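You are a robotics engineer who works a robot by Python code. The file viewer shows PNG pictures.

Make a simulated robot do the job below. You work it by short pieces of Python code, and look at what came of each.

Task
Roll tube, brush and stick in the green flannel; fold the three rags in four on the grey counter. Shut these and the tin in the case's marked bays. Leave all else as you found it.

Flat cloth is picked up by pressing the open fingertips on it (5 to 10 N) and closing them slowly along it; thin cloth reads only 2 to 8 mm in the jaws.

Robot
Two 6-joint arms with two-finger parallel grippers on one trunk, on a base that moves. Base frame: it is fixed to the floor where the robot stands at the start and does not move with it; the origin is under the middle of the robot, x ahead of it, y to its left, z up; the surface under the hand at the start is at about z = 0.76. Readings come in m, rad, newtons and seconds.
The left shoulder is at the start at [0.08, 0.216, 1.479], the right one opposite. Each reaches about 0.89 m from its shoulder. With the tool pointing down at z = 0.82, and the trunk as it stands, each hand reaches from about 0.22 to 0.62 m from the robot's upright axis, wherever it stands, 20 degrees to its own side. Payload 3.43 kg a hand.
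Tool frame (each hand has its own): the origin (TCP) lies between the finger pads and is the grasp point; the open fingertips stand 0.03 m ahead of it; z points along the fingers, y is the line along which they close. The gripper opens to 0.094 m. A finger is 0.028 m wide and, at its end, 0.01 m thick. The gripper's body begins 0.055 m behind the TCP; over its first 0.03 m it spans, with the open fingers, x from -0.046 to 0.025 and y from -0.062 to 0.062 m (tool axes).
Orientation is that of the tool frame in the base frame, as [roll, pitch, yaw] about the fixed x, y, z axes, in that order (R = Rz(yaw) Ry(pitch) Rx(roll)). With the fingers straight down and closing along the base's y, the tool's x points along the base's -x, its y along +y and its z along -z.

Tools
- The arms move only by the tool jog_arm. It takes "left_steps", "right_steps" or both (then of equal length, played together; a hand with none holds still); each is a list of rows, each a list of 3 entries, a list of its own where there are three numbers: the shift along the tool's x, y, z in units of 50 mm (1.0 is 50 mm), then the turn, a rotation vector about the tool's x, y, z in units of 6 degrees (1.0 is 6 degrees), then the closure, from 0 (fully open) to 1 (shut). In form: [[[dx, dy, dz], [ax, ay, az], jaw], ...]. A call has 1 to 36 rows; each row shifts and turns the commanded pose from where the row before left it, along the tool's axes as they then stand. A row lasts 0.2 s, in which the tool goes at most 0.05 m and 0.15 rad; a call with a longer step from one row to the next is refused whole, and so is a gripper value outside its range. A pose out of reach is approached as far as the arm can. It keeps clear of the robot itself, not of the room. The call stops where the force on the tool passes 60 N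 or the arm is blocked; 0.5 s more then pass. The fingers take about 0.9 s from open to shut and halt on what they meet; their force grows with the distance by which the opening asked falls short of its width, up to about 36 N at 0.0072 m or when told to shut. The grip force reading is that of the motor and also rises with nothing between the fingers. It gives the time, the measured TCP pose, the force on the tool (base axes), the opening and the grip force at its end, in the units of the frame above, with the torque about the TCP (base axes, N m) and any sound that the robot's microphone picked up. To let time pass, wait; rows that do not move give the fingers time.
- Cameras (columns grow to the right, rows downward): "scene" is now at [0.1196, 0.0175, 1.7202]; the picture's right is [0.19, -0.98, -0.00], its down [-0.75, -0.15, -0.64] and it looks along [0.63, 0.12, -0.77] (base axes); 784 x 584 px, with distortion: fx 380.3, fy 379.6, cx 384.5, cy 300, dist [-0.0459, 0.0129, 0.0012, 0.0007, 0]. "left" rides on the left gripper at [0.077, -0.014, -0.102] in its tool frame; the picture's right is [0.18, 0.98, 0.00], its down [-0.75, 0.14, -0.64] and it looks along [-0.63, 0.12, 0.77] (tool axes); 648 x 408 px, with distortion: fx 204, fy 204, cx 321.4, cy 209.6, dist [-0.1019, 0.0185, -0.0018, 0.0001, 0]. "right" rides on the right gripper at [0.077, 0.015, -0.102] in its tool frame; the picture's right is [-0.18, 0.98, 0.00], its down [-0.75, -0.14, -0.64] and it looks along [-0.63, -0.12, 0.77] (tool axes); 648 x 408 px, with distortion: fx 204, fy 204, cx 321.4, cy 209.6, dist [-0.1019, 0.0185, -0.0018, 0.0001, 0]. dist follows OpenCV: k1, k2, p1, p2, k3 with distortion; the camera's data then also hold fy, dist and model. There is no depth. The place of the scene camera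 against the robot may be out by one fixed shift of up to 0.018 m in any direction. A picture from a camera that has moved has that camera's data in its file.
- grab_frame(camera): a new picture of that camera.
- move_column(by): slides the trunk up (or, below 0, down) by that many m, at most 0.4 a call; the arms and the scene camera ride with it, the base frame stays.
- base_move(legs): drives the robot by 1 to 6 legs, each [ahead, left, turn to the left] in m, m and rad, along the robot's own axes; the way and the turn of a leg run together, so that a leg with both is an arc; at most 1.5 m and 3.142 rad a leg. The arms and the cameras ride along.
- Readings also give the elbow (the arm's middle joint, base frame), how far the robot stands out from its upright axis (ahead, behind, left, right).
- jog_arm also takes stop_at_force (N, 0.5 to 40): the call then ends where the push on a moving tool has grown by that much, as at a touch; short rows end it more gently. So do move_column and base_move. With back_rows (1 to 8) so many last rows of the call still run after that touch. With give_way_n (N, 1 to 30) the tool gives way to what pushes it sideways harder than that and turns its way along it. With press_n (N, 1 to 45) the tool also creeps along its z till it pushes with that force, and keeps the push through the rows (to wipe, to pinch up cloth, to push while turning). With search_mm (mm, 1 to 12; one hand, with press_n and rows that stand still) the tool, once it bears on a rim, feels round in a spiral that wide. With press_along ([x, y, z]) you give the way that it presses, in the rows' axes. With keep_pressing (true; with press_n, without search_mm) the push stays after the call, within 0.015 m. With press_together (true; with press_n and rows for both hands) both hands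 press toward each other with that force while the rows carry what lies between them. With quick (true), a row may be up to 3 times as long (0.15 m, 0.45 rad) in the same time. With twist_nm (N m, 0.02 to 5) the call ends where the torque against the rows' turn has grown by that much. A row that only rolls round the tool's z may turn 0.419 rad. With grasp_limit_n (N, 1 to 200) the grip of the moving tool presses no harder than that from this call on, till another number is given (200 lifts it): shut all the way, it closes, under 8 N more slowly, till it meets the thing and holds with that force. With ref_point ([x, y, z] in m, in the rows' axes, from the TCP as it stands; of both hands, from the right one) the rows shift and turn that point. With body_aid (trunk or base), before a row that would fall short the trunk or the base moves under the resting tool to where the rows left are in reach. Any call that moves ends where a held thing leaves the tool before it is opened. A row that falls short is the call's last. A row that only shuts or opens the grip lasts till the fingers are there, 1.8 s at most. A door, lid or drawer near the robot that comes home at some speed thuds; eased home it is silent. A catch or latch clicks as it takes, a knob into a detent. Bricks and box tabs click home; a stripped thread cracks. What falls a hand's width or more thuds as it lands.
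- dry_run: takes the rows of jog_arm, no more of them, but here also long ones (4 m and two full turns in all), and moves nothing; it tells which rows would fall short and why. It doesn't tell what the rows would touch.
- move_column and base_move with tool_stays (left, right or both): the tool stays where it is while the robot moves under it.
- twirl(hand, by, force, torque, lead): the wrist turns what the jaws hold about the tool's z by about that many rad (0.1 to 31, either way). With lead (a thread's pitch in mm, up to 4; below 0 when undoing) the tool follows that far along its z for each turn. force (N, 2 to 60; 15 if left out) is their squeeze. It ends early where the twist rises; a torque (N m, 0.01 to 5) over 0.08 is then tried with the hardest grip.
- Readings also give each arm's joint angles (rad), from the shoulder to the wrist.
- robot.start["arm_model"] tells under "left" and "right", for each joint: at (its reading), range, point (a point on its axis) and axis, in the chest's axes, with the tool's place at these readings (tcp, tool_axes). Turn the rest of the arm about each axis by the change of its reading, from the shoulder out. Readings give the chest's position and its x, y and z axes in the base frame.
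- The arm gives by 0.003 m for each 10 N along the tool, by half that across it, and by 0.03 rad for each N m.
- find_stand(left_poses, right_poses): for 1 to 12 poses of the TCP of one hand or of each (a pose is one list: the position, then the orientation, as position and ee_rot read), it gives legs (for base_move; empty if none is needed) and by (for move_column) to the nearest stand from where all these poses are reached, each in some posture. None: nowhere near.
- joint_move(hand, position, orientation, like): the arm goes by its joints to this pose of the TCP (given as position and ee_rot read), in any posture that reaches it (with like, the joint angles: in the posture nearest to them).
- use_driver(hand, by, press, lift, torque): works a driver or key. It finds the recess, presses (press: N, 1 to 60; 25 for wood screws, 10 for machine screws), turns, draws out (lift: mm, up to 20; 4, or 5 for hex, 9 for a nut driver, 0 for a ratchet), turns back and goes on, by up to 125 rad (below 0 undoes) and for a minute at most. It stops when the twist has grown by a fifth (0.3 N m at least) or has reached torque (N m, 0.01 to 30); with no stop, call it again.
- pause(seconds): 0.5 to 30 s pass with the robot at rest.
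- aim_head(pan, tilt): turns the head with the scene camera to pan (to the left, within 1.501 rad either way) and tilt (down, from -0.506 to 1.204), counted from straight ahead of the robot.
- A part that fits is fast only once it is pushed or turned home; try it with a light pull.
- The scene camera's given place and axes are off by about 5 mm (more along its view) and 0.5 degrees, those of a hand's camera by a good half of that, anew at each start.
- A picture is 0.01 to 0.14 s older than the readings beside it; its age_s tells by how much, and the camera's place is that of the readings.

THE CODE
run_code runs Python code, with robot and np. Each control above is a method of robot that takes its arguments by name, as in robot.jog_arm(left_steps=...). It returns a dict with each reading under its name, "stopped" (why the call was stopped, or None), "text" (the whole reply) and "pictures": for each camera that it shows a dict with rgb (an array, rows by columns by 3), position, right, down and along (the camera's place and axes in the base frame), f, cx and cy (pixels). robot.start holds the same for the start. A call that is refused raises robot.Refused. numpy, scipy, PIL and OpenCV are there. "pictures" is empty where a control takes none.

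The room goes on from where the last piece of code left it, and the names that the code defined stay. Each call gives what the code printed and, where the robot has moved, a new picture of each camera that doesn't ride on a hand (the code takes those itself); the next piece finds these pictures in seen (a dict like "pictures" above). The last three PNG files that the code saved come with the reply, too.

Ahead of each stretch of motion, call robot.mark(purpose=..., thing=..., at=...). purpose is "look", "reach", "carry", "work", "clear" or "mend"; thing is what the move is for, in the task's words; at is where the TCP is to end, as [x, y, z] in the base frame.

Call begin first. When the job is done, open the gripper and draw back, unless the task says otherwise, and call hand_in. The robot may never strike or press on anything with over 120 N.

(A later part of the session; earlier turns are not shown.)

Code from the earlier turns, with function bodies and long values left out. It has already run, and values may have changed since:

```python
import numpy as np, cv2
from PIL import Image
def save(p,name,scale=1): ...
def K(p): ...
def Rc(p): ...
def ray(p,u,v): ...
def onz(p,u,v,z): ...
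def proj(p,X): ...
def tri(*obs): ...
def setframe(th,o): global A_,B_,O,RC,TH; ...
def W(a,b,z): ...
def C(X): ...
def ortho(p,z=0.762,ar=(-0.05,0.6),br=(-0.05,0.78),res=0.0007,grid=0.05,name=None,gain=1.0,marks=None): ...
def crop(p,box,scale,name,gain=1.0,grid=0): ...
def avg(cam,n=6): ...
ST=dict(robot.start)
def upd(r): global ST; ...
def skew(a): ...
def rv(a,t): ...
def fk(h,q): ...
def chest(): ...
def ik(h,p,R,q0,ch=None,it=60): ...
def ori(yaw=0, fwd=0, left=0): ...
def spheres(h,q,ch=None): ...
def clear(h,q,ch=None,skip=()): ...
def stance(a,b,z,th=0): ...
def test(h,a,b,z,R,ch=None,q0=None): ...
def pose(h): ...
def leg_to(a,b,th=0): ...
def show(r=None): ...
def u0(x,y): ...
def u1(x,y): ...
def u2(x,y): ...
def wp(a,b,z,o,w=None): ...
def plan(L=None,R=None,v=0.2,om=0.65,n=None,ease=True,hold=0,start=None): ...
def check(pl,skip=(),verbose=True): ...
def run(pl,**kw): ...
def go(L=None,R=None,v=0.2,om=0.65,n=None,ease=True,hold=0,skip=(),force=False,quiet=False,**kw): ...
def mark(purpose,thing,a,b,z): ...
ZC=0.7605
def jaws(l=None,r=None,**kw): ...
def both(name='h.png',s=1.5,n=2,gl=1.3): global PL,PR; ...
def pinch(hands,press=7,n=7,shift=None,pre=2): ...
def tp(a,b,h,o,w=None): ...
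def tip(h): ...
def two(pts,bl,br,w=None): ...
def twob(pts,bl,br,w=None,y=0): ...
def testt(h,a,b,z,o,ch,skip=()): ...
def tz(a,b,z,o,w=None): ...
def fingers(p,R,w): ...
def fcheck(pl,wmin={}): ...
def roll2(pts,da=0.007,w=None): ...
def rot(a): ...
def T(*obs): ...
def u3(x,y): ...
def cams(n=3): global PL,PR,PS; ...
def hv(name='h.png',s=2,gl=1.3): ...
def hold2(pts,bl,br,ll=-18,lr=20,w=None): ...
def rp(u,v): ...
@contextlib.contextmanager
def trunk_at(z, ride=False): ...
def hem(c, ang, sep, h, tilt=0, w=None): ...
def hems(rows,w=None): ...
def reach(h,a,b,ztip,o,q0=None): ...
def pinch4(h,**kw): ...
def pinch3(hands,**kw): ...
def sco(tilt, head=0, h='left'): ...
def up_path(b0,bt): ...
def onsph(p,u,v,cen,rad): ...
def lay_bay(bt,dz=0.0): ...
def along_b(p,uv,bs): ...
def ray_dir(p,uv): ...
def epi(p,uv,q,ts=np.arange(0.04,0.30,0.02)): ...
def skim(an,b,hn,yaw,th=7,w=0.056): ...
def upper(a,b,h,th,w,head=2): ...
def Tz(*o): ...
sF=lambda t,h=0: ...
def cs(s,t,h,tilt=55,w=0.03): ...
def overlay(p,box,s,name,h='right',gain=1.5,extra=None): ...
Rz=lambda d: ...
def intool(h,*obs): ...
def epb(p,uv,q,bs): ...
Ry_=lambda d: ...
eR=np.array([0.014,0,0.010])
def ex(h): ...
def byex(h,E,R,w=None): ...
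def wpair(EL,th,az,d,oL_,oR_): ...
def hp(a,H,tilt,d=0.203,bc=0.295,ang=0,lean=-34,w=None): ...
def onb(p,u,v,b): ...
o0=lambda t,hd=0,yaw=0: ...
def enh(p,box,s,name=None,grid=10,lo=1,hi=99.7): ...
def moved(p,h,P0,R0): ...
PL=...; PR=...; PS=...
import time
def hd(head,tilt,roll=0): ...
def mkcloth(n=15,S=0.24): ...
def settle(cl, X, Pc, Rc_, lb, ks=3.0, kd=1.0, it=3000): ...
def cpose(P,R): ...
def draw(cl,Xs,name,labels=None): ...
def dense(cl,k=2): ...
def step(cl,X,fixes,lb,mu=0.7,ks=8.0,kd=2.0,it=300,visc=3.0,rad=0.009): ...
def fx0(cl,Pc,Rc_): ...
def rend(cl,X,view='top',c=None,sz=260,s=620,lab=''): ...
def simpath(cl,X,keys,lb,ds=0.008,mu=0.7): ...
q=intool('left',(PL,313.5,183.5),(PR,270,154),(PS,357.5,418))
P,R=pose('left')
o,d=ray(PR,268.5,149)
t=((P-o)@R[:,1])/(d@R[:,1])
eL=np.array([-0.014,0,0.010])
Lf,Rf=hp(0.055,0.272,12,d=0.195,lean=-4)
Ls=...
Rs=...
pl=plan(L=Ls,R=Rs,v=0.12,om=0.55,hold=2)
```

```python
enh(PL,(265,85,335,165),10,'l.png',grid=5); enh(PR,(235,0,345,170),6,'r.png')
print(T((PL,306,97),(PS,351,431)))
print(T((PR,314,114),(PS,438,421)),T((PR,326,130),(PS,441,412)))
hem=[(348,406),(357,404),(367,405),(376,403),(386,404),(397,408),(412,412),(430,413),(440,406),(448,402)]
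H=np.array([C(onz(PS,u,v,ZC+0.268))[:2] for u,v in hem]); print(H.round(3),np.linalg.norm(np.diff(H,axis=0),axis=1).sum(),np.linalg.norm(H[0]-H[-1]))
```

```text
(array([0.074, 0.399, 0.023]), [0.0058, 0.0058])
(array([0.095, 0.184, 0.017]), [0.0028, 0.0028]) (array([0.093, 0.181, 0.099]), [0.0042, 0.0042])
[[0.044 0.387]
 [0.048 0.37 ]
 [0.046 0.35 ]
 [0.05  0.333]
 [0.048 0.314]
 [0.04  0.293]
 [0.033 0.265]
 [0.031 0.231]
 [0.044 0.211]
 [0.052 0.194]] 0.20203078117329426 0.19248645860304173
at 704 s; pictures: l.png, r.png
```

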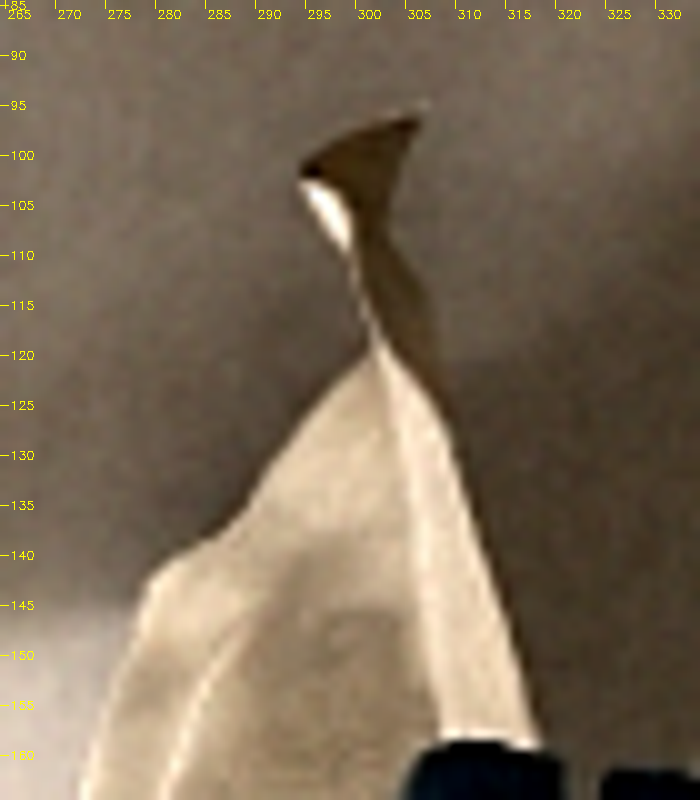

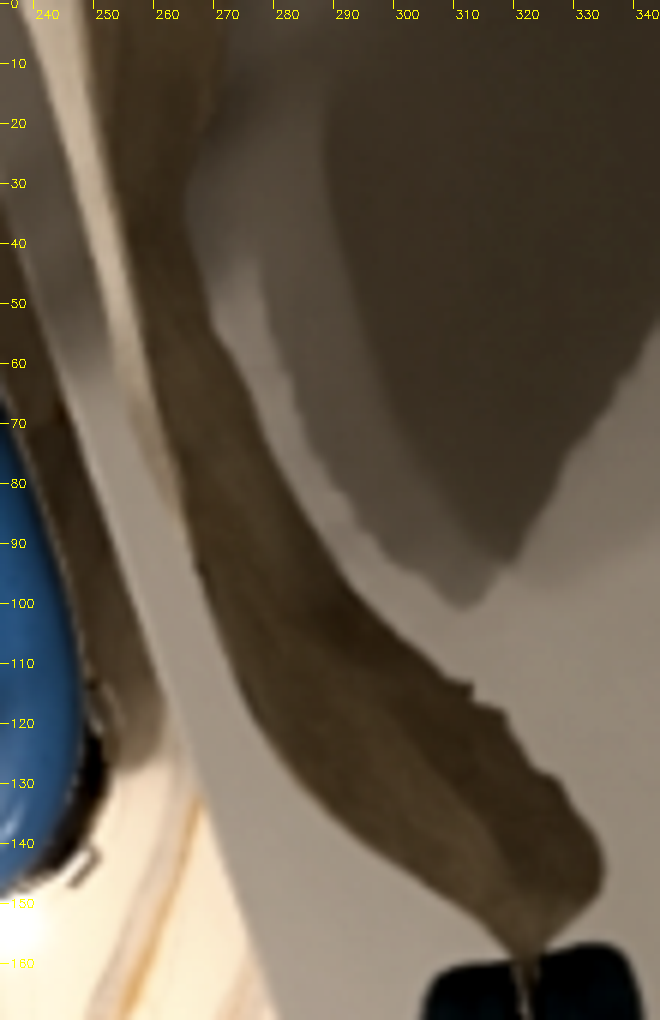

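```python
mark('work','white rag',0.0,0.41,ZC+0.28)
a1=hp(0.03,0.272,9,d=0.201,lean=-4); a2=hp(0.0,0.27,6,d=0.204,lean=-4)
pl=plan(L=[a1[0],a2[0]],R=[a1[1],a2[1]],v=0.06,hold=2); ok=check(pl); tx=robot.dry_run(left_steps=pl['left']['rows'],right_steps=pl['right']['rows'])['text'][:300]; print(ok,tx)
if ok and 'every row' in tx:
    run(pl); show(); time.sleep(1.5); cams(4)
    hv('h.png',2,1.0); enh(PS,(300,380,480,510),6,'s.png')
```

```text
left rows 8 ikerr 0.0000@1 clear (0.096, 'upper-handle', 0) dq 0.02 qend [-0.44 -0.25  2.26  0.02 -1.88 -1.12]
right rows 8 ikerr 0.0001@5 clear (0.095, 'body-shelf', 0) dq 0.02 qend [-0.27 -0.3   2.29  0.04 -1.88  1.86]
arm-arm (0.087, 'body', 'cam', 0)
True every row is in reach
t=705.9 stopped=None
 left C=[-0.0012  0.4119  1.0394] w=0.0017 gf=35.9 F=[1.8 1.4 2.4]
 right C=[-8.000e-04  1.785e-01  1.039e+00] w=0.0017 gf=35.7 F=[-0.1  0.7 -2.3]
 chest [-0.328  0.316  1.503]
 left joints allow a turn about the tool's z of: [1.745, -4.014]
 right joints allow a turn about the tool's z of: [1.047, -4.712]
at 707 s; pictures: scene, h.png, s.png
```

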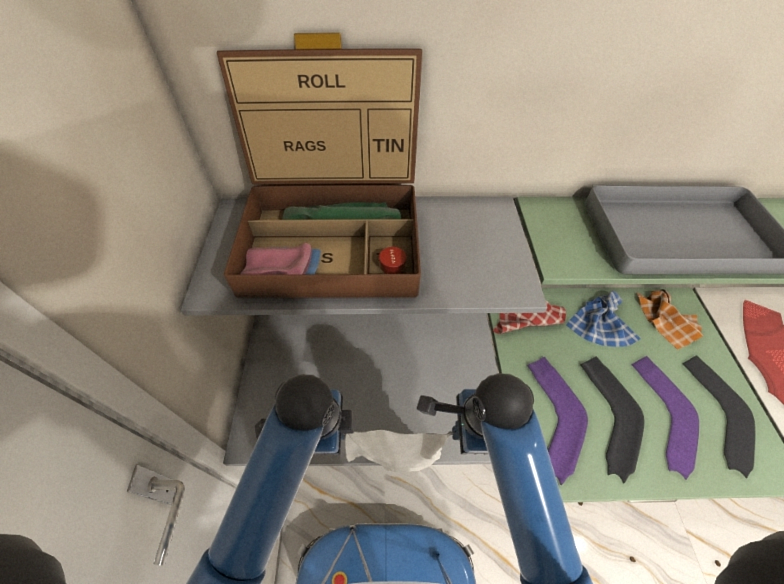

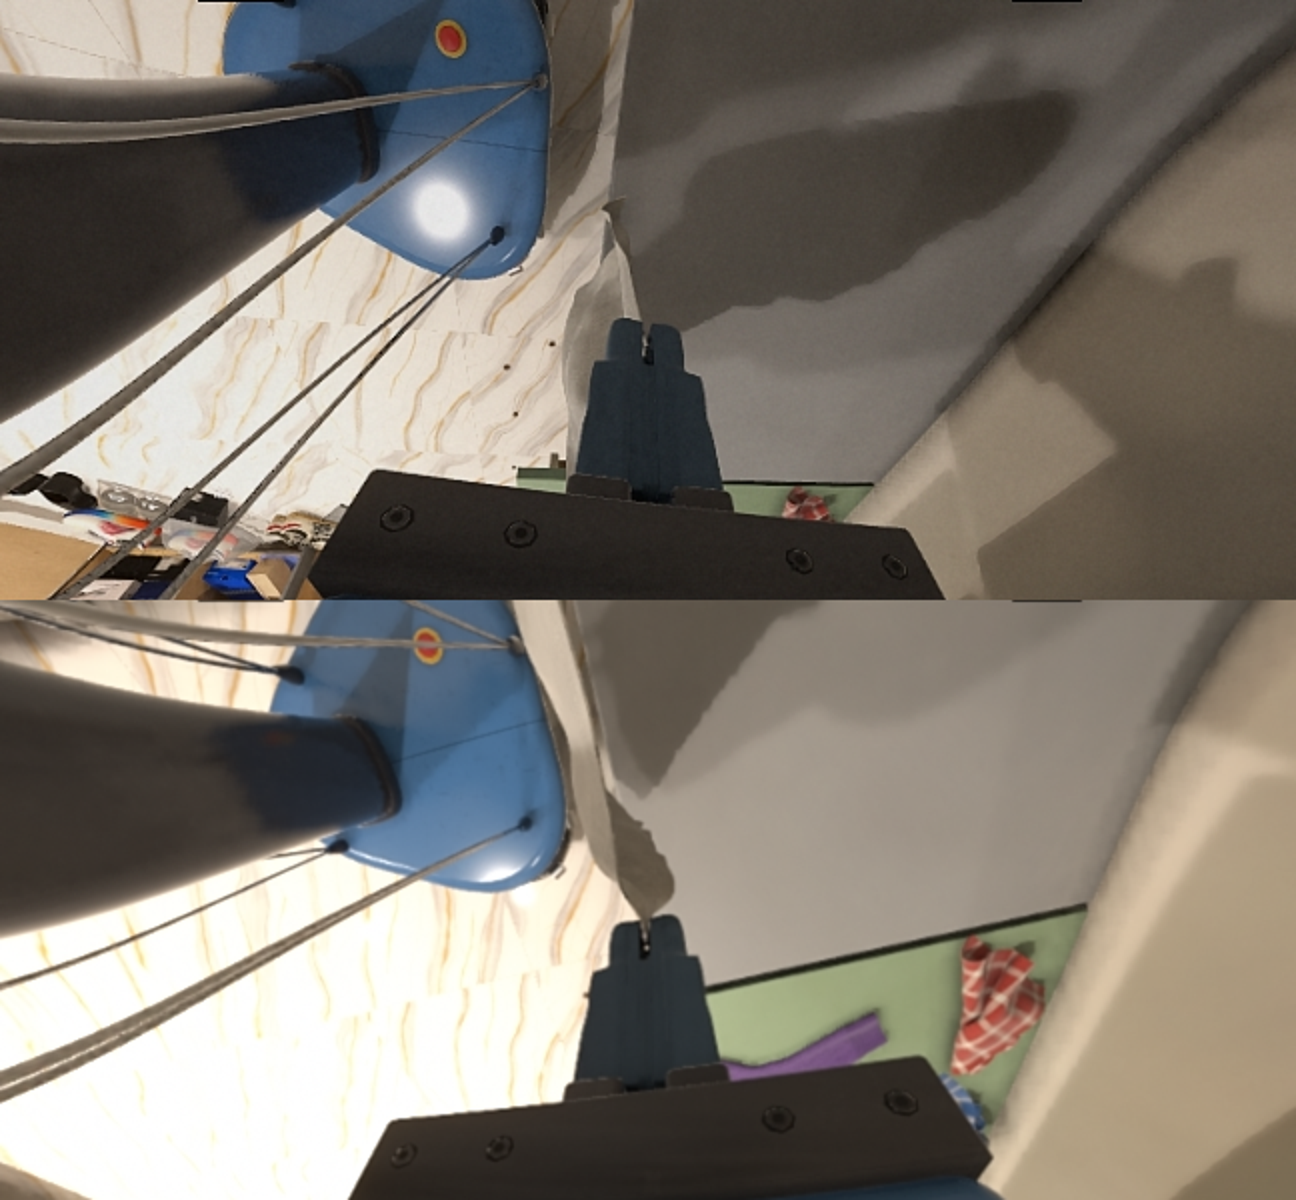

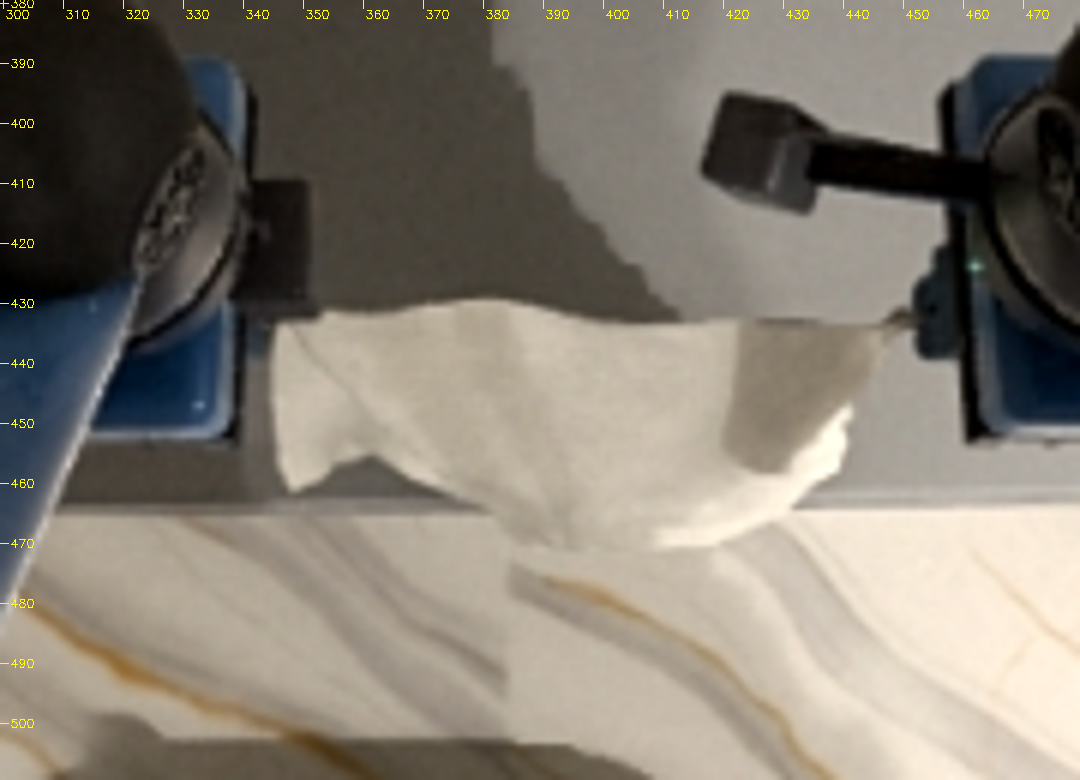

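```python
mark('work','white rag',0.215,0.41,ZC+0.092)
seq=[(-0.038,0.268,7),(-0.038,0.238,3),(-0.008,0.203,0),(0.062,0.153,0),(0.118,0.108,2),(0.153,0.084,4),(0.19,0.085,12),(0.222,0.083,20)]
ps=[hp(a,H,t,d=0.205,lean=-4) for a,H,t in seq]
pl=plan(L=[p[0] for p in ps],R=[p[1] for p in ps],v=0.09,hold=1); ok=check(pl); print(len(pl['left']['rows'])); tx=robot.dry_run(left_steps=pl['left']['rows'][:36],right_steps=pl['right']['rows'][:36])['text'][:300]; print(ok,tx)
if ok and 'every row' in tx:
    run(pl); show(); cams(4)
    hv('h.png',2,1.0); ortho(PS,z=ZC+0.002,ar=(-0.05,0.3),br=(0.1,0.5),res=0.0004,name='o.png',gain=1.2)
```

```text
left rows 24 ikerr 0.0000@3 clear (0.028, 'fore-shelf', 20) dq 0.09 qend [-0.26  0.21  1.12 -0.03 -0.97 -1.28]
right rows 24 ikerr 0.0000@3 clear (0.028, 'fore-shelf', 20) dq 0.09 qend [-0.16  0.18  1.16  0.01 -0.98  1.74]
arm-arm (0.097, 'body', 'cam', 21)
24
True every row is in reach
t=711.6 stopped=None
 left C=[0.2186 0.4128 0.8514] w=0.0017 gf=36.2 F=[-1.3 -0.   2.6]
 right C=[0.2188 0.1768 0.8519] w=0.0017 gf=36.1 F=[-0.1  0.4 -2.4]
 chest [-0.327  0.317  1.503]
 left joints allow a turn about the tool's z of: [1.745, -4.189]
 right joints allow a turn about the tool's z of: [1.222, -4.712]
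at 712 s; pictures: scene, h.png, o.png
```

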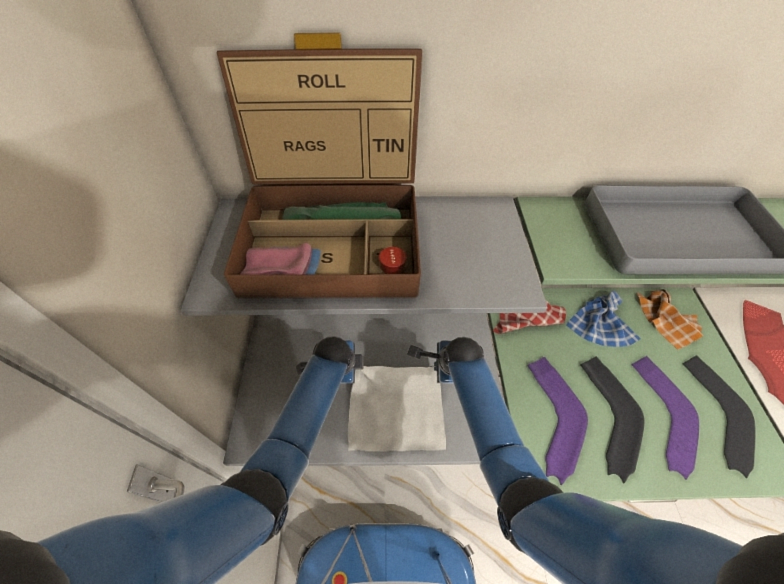

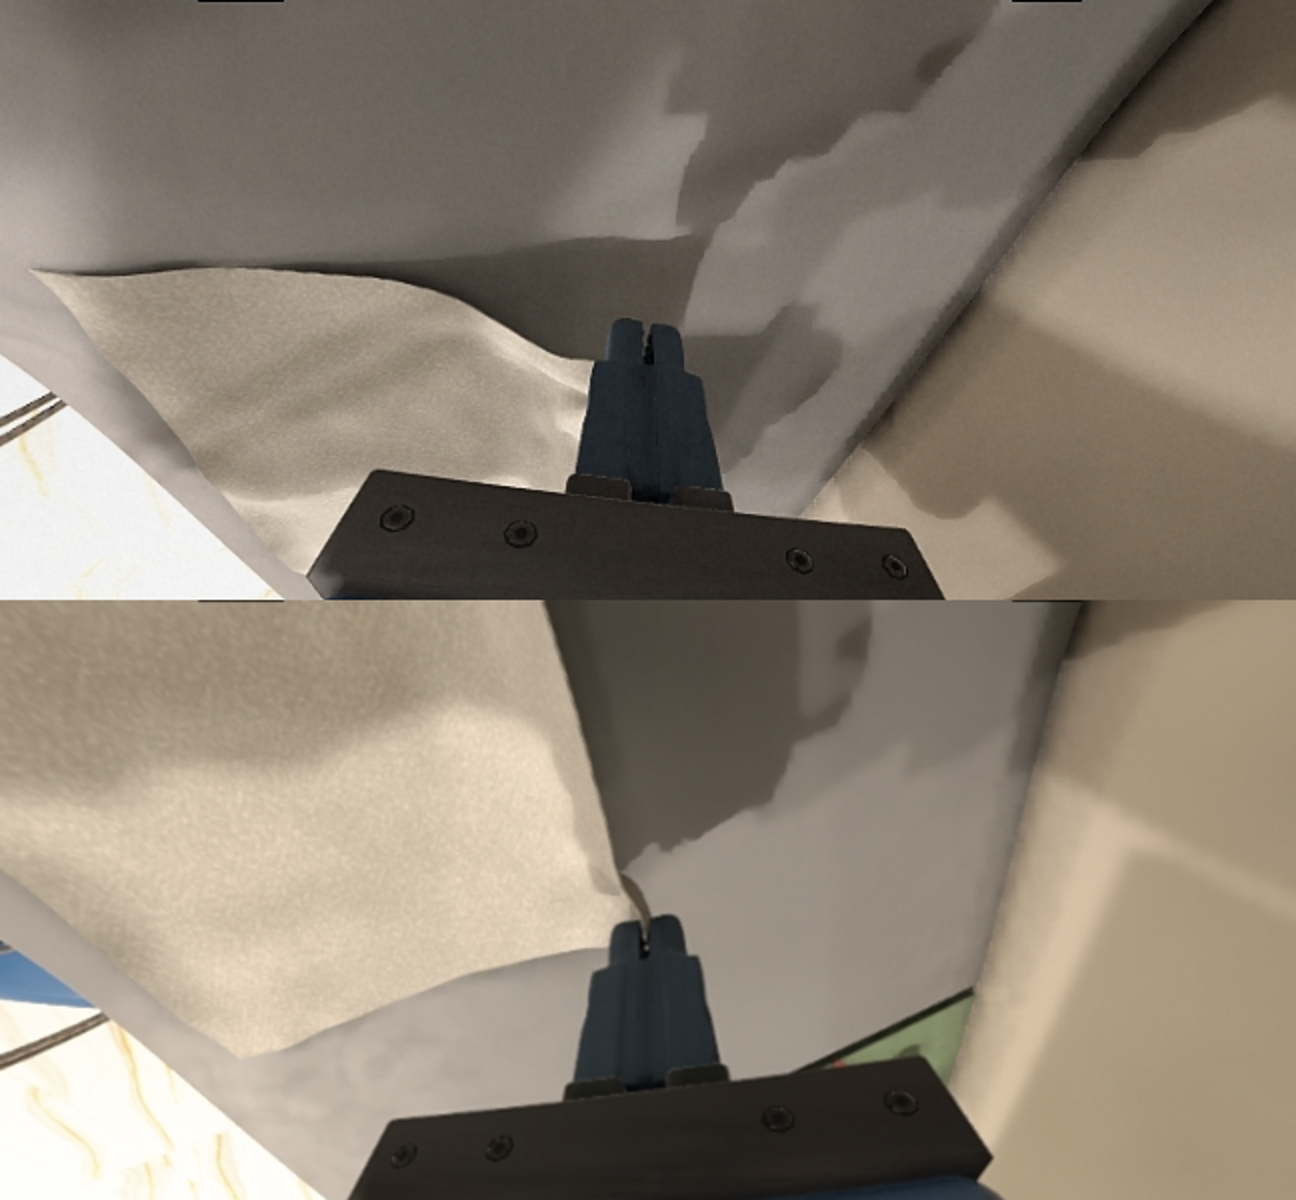

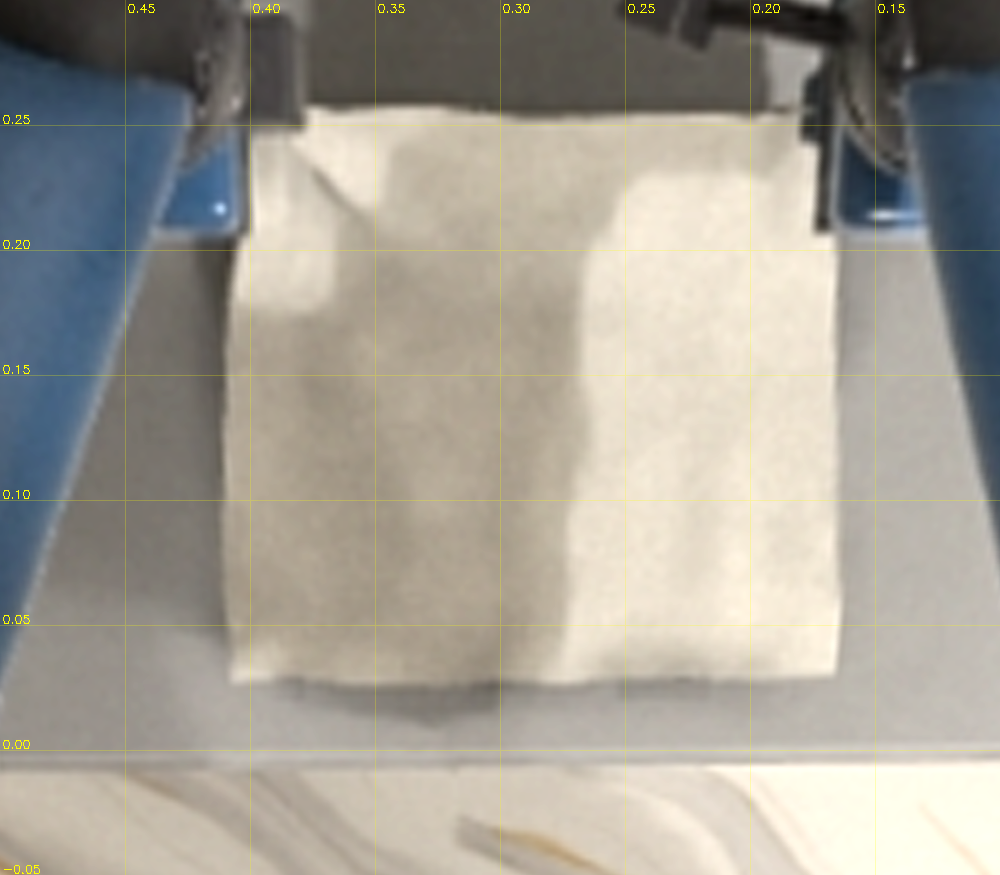

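```python
enh(PL,(0,115,60,165),12,'l.png',grid=5); enh(PR,(95,200,155,245),12,'r.png',grid=5)
for z in(0.002,0.008):
    print(C(onz(PL,14.5,134,ZC+z)).round(3),C(onz(PR,120.5,228,ZC+z)).round(3))
sL=proj(PS,W(0.027,0.408,ZC+0.002))[0]; sR=proj(PS,W(0.03,0.166,ZC+0.002))[0]
print(T((PL,14.5,134),(PS,*sL)),T((PR,120.5,228),(PS,*sR)))
print(ex('left'),ex('right'))
```

```text
[0.029 0.409 0.762] [0.04  0.171 0.762]
[0.033 0.412 0.768] [0.045 0.173 0.768]
(array([0.027, 0.408, 0.   ]), [0.0002, 0.0002]) (array([ 0.032,  0.166, -0.008]), [0.0014, 0.0014])
[0.22191632 0.39824647 0.08240703] [0.22223639 0.1914478  0.0830803 ]
at 712 s; pictures: l.png, r.png
```

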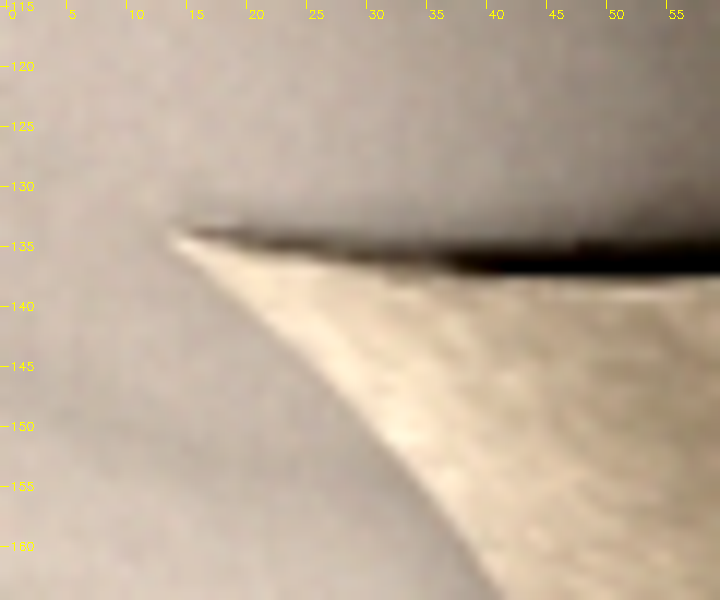

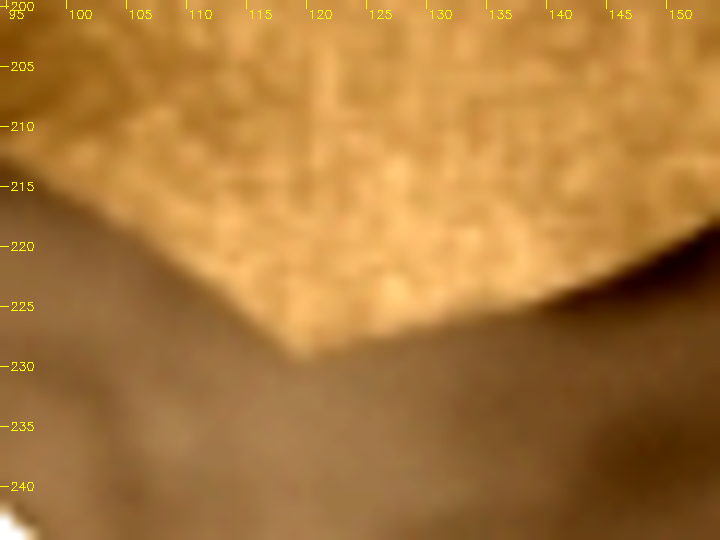

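```python
mark('work','white rag',0.035,0.405,ZC+0.043)
seq=[(0.18,0.096,21,0.294,0.3),(0.13,0.094,24,0.292,0.7),(0.086,0.072,28,0.2905,1.1),(0.055,0.042,30,0.2895,1.3),(0.040,0.034,33,0.2895,1.3)]
ps=[hp(a,H,t,d=0.205,lean=-4,bc=bc,ang=an) for a,H,t,bc,an in seq]
pl=plan(L=[p[0] for p in ps],R=[p[1] for p in ps],v=0.09,hold=1); ok=check(pl); tx=robot.dry_run(left_steps=pl['left']['rows'][:36],right_steps=pl['right']['rows'][:36])['text'][:300]; print(ok,tx)
if ok and 'every row' in tx:
    run(pl); show(); cams(4)
    hv('h.png',2,1.0); ortho(PS,z=ZC+0.004,ar=(-0.05,0.25),br=(0.1,0.5),res=0.0004,name='o.png',gain=1.2)
```

```text
left rows 14 ikerr 0.0000@12 clear (0.032, 'fore-shelf', 0) dq 0.11 qend [-0.61 -0.28  1.4  -0.46 -0.66 -0.62]
right rows 14 ikerr 0.0000@12 clear (0.033, 'fore-shelf', 0) dq 0.09 qend [-0.31 -0.34  1.45 -0.2  -0.54  2.03]
arm-arm (0.096, 'body', 'cam', 13)
True every row is in reach
t=714.9 stopped=None
 left C=[0.0318 0.4056 0.801 ] w=0.0017 gf=35.7 F=[-0.1 -0.1  3.2]
 right C=[0.0371 0.1721 0.8028] w=0.0017 gf=36.6 F=[-1.5 -0.3 -0.7]
 chest [-0.327  0.316  1.503]
 left joints allow a turn about the tool's z of: [2.269, -3.491]
 right joints allow a turn about the tool's z of: [0.873, -5.061]
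at 715 s; pictures: scene, h.png, o.png
```

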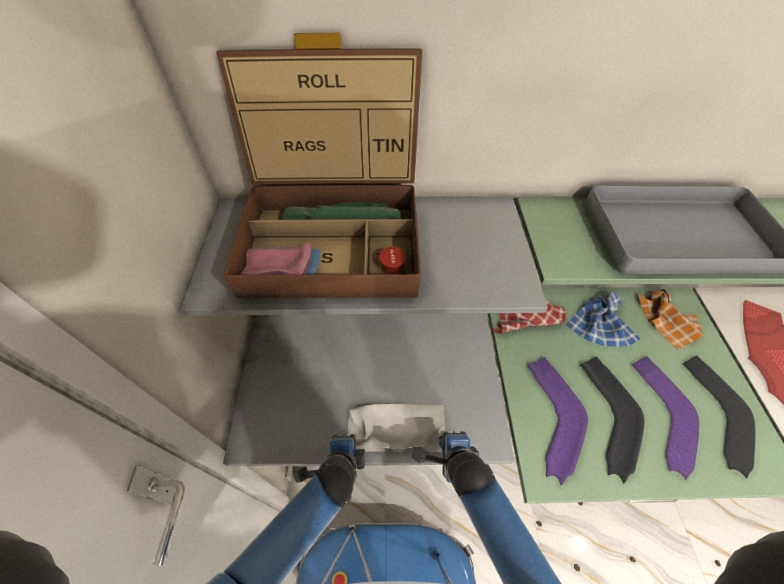

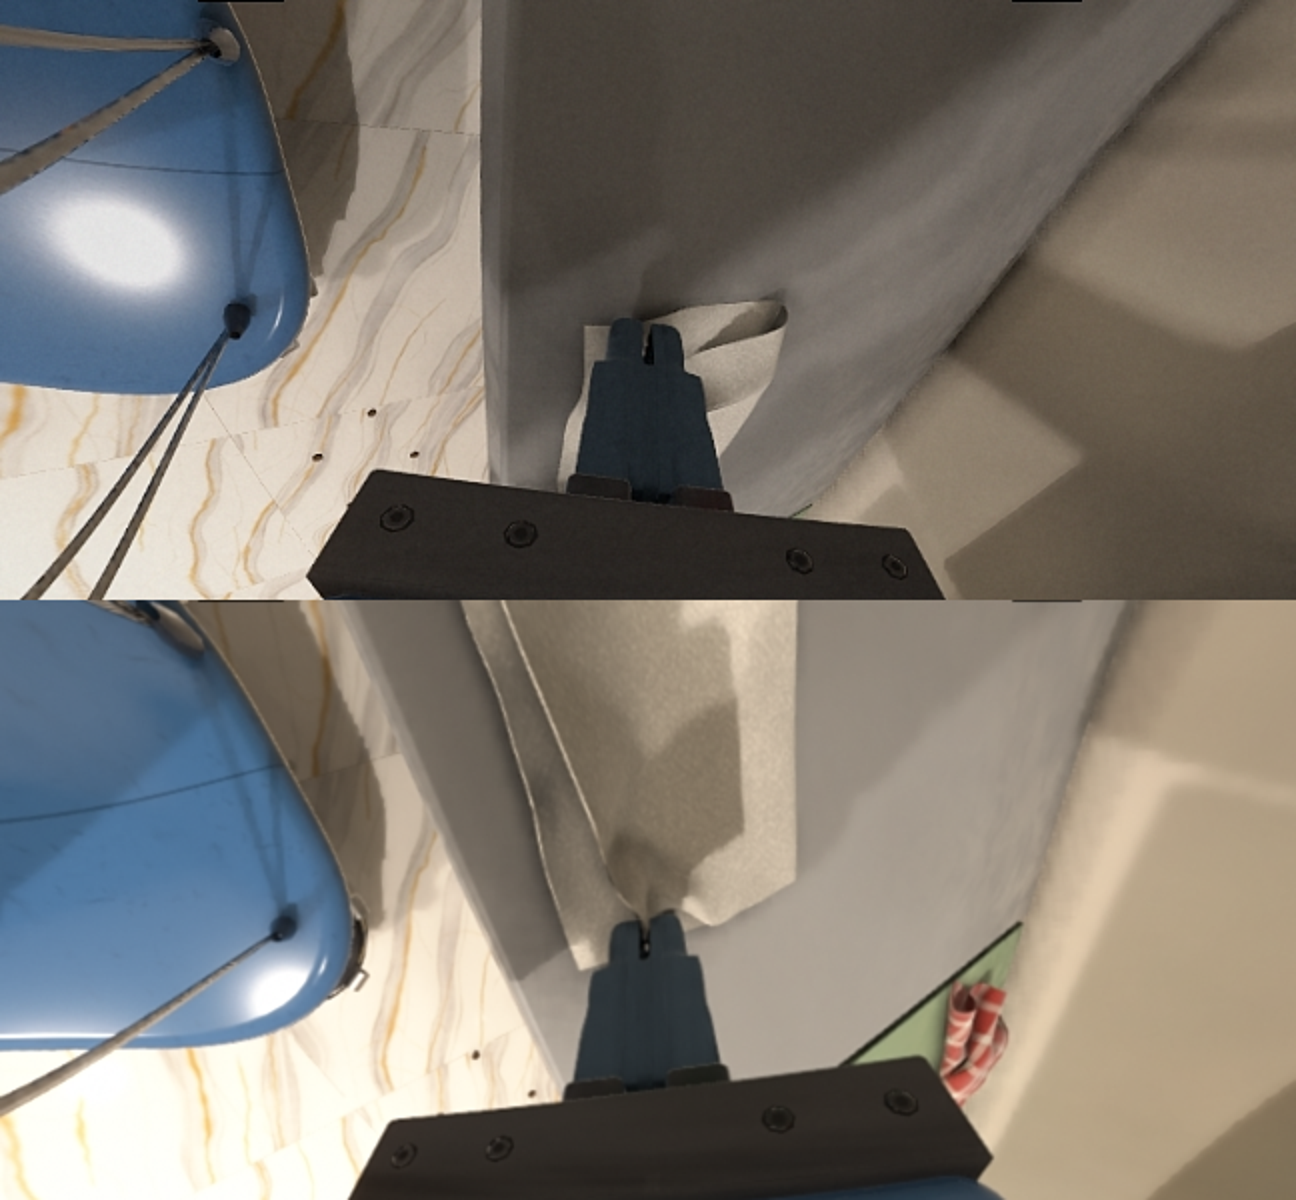

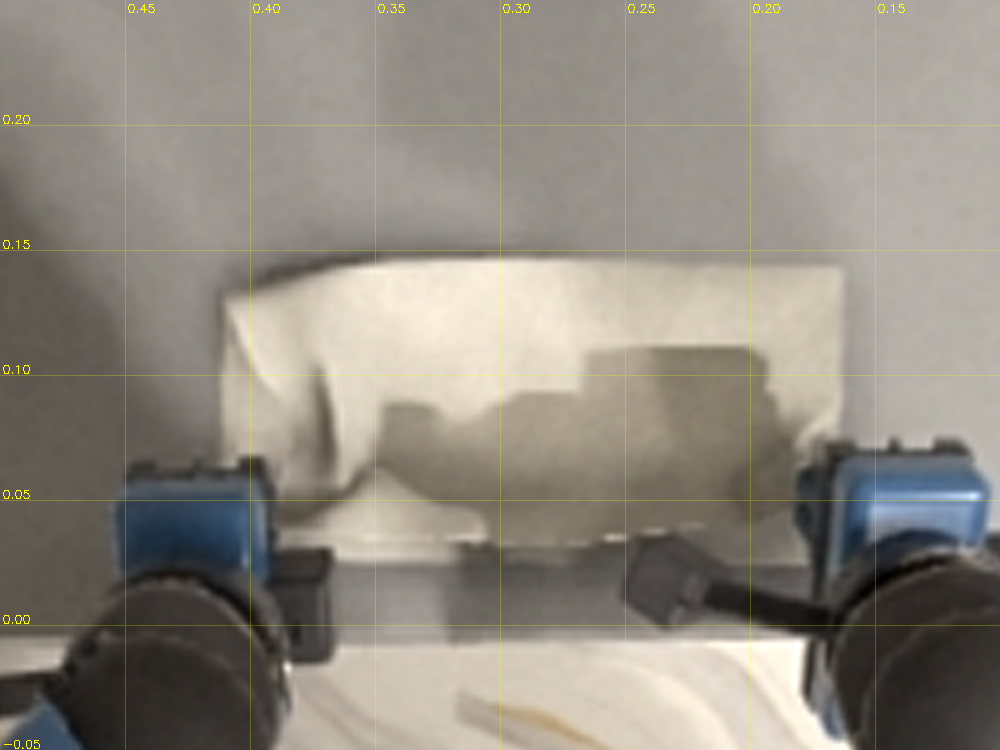

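```python
mark('clear','white rag',0.07,0.40,ZC+0.10)
tl,tr=tip('left'),tip('right'); Rl=pose('left')[1]; Rr=pose('right')[1]; print(tl,tr)
jaws(l=0.022,r=0.022)
L=[tp(tl[0]-0.02,tl[1]+0.002,tl[2]+0.005,Rl,0.022),tp(tl[0]-0.038,tl[1]+0.004,tl[2]+0.022,ori(-88,30,-4),0.024),tp(0.025,0.41,0.075,ori(-55,17,-4),0.035),tp(0.078,0.397,0.065,ori(2,0,-3),0.044)]
R=[tp(tr[0]-0.02,tr[1]-0.002,tr[2]+0.005,Rr,0.022),tp(tr[0]-0.038,tr[1]-0.004,tr[2]+0.022,ori(-89,30,4),0.024),tp(0.015,0.13,0.08,ori(-89,22,4),0.03),tp(0.02,0.07,0.14,ori(-89,15,4),0.03)]
pl=plan(L=L,R=R,v=0.1,om=0.6,hold=0); ok=check(pl); tx=robot.dry_run(left_steps=pl['left']['rows'][:36],right_steps=pl['right']['rows'][:36])['text'][:300]; print(ok,tx)
if ok and 'every row' in tx:
    run(pl); show(); cams(4)
    enh(PL,(150,20,520,260),3,'l.png'); ortho(PS,z=ZC+0.004,ar=(-0.05,0.25),br=(0.1,0.5),res=0.0004,name='o.png',gain=1.2)
```

```text
[0.0482 0.4042 0.0155] [0.0533 0.1743 0.0171]
left rows 18 ikerr 0.0001@18 clear (0.06, 'upper-lwall', 3) dq 0.10 qend [-0.36  0.01  1.43  0.05 -1.41  0.39]
right rows 18 ikerr 0.0000@18 clear (0.067, 'body-counter', 0) dq 0.09 qend [ 0.23 -0.4   2.    0.13 -1.36  1.33]
arm-arm (0.095, 'body', 'cam', 0)
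True every row is in reach
t=719.6 stopped=None
 left C=[0.0777 0.3987 0.8545] w=0.0437 gf=0.1 F=[-1.1  1.4  0.1]
 right C=[0.0112 0.0682 0.9308] w=0.0307 gf=0.0 F=[-0.6  1.4 -2.6]
 chest [-0.328  0.316  1.503]
 left joints allow a turn about the tool's z of: [3.316, -2.618]
 right joints allow a turn about the tool's z of: [1.571, -4.189]
at 720 s; pictures: scene, l.png, o.png
```

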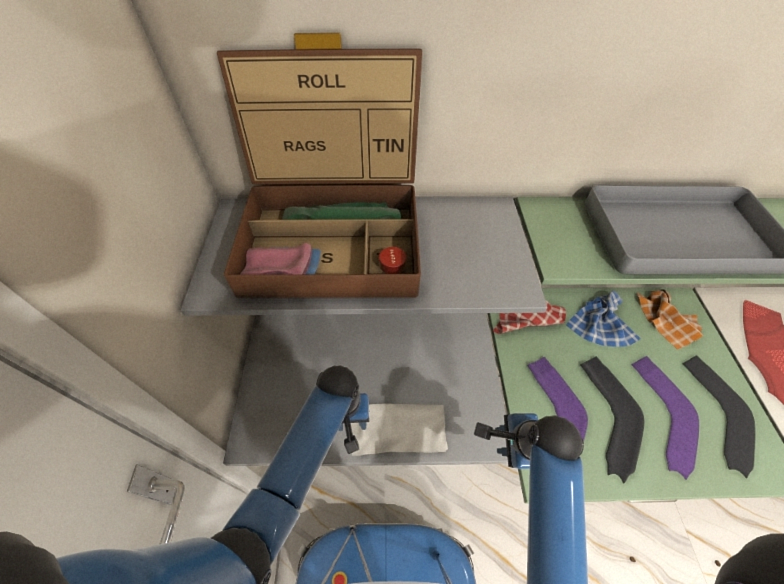

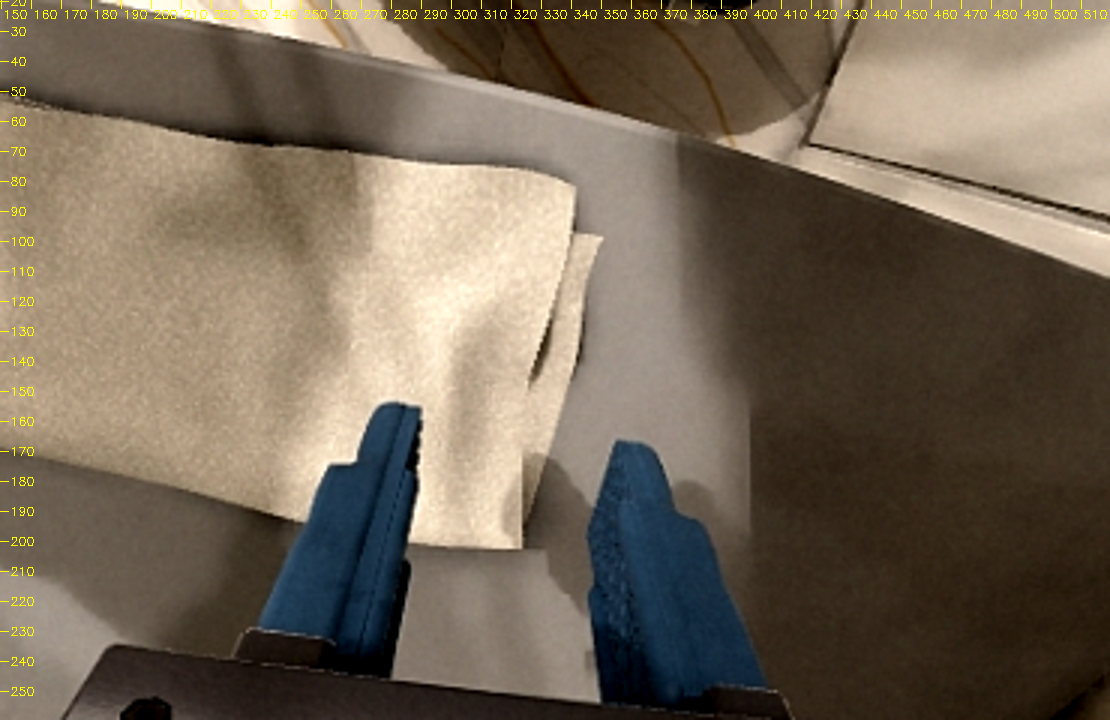

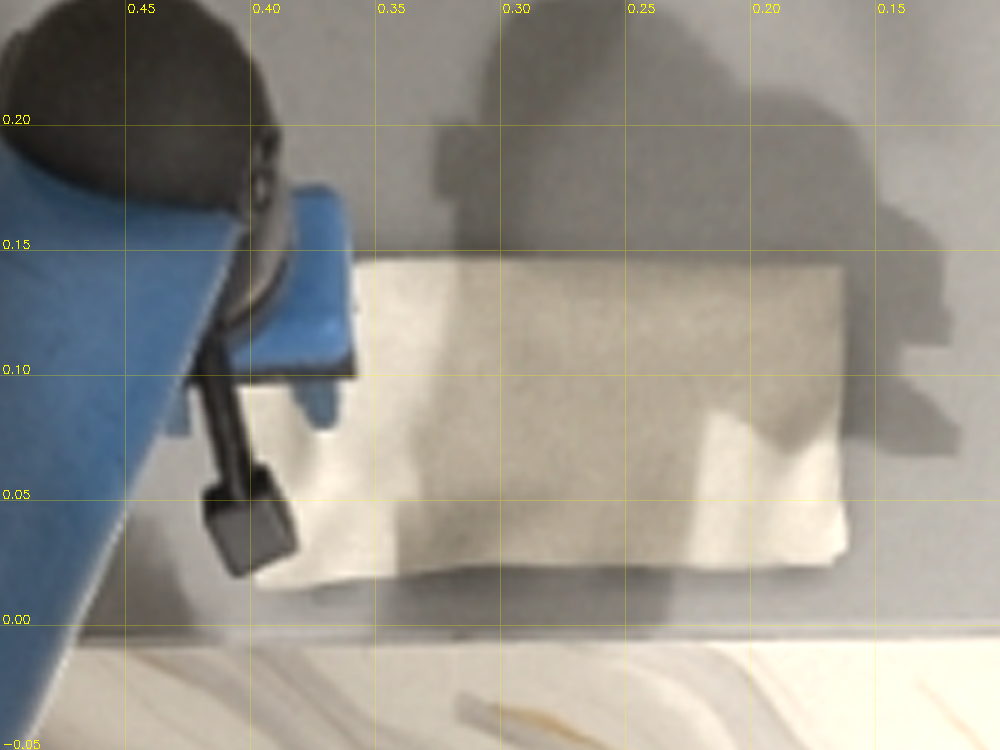

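```python
for uv in((350,99),(343,140),(331,180),(324,202)): print('low',C(onz(PL,*uv,ZC+0.002)).round(3))
for uv in((341,81),(334,122),(326,148),(324,180),(324,202),(290,201),(250,193),(320,75),(270,70)): print('top',C(onz(PL,*uv,ZC+0.006)).round(3))
```

```text
low [0.032 0.409 0.762]
low [0.069 0.413 0.762]
low [0.115 0.413 0.762]
low [0.147 0.413 0.762]
top [0.019 0.397 0.766]
top [0.053 0.4   0.766]
top [0.079 0.399 0.766]
top [0.115 0.405 0.766]
top [0.144 0.412 0.766]
top [0.153 0.373 0.766]
top [0.153 0.325 0.766]
top [0.019 0.38  0.766]
top [0.024 0.339 0.766]
at 720 s; pictures: none, as the robot has not moved
```

```python
mark('reach','white rag',0.086,0.394,ZC+0.033)
go(L=[tp(0.084,0.394,0.025,(2,0,-3),0.048),tp(0.086,0.393,0.0025,(2,0,-3),0.048)],v=0.08,quiet=True)
mark('work','white rag',0.086,0.372,ZC+0.03)
z=[0,0,0]; upd(robot.jog_arm(left_steps=[[z,z,1-0.048/0.094]]*3,press_n=7)); print(tip('left'))
pinch4('left',press=8,n=5,pre=2,wend=0.016,dy=-0.5); print(tip('left'))
cams(4); enh(PL,(150,20,520,260),3,'l.png'); ortho(PS,z=ZC+0.004,ar=(-0.05,0.25),br=(0.1,0.5),res=0.0004,name='o.png',gain=1.2)
```

```text
[0.0862 0.393  0.0016]
t=724.2 stopped=None
 left C=[0.0872 0.3718 0.7914] w=0.0097 gf=33.2 F=[-1.5  3.7  7.3]
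 right C=[0.011  0.0683 0.9304] w=0.0307 gf=0.2 F=[-0.9  0.4  0.1]
 chest [-0.328  0.316  1.503]
 left joints allow a turn about the tool's z of: [3.316, -2.443]
[0.0874 0.37   0.001 ]
at 724 s; pictures: scene, l.png, o.png
```

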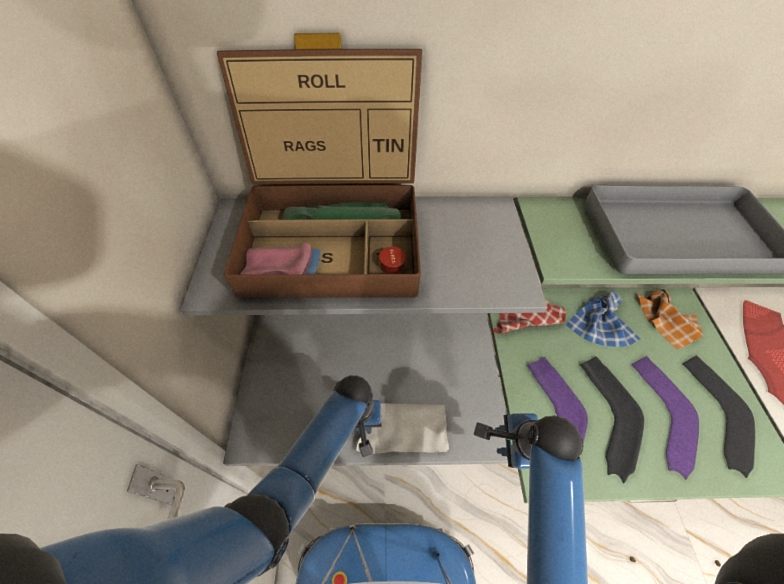

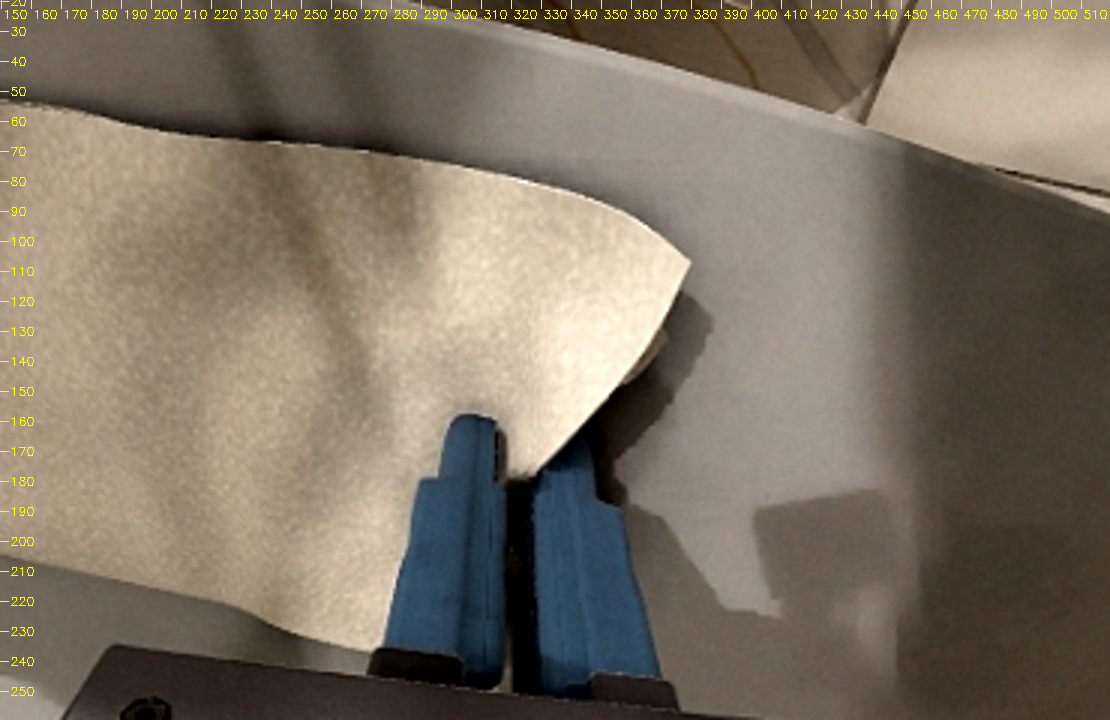

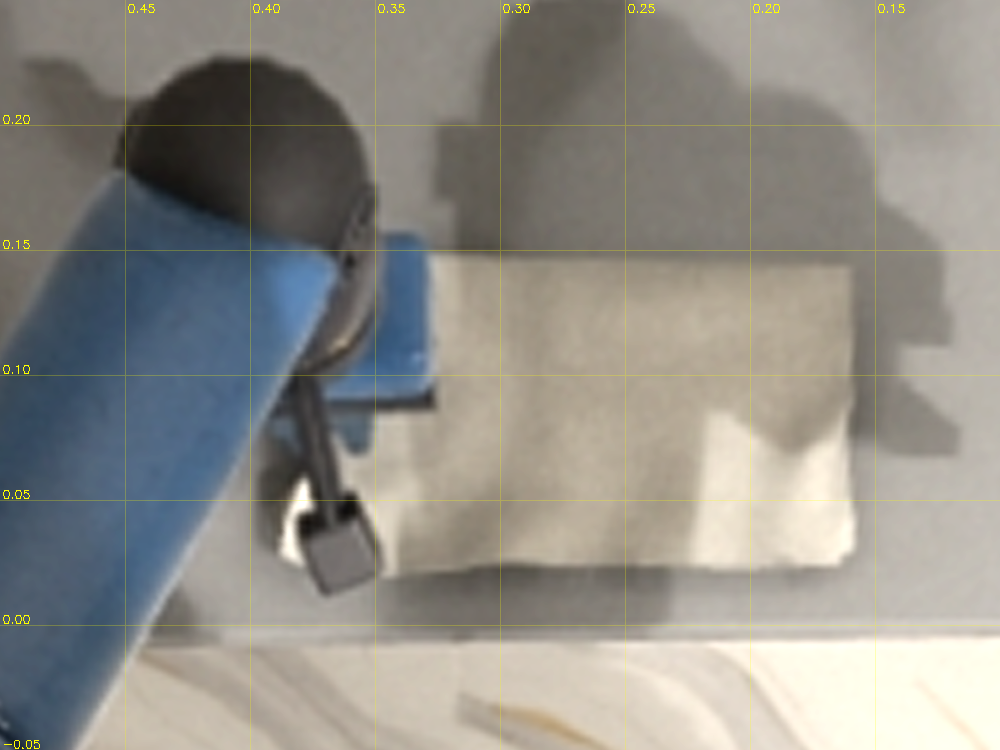

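```python
cams(8); enh(PL,(280,90,400,260),6,'l.png',hi=97); print(ST['left_gripper_width']); 
r=robot.grab_frame(camera='left'); print({k:r[k] for k in r if 'left_grip' in k})
Image.fromarray(PR['rgb']).resize((1296,816)).save('r.png')
```

```text
0.0097
{}
at 724 s; pictures: l.png, r.png
```

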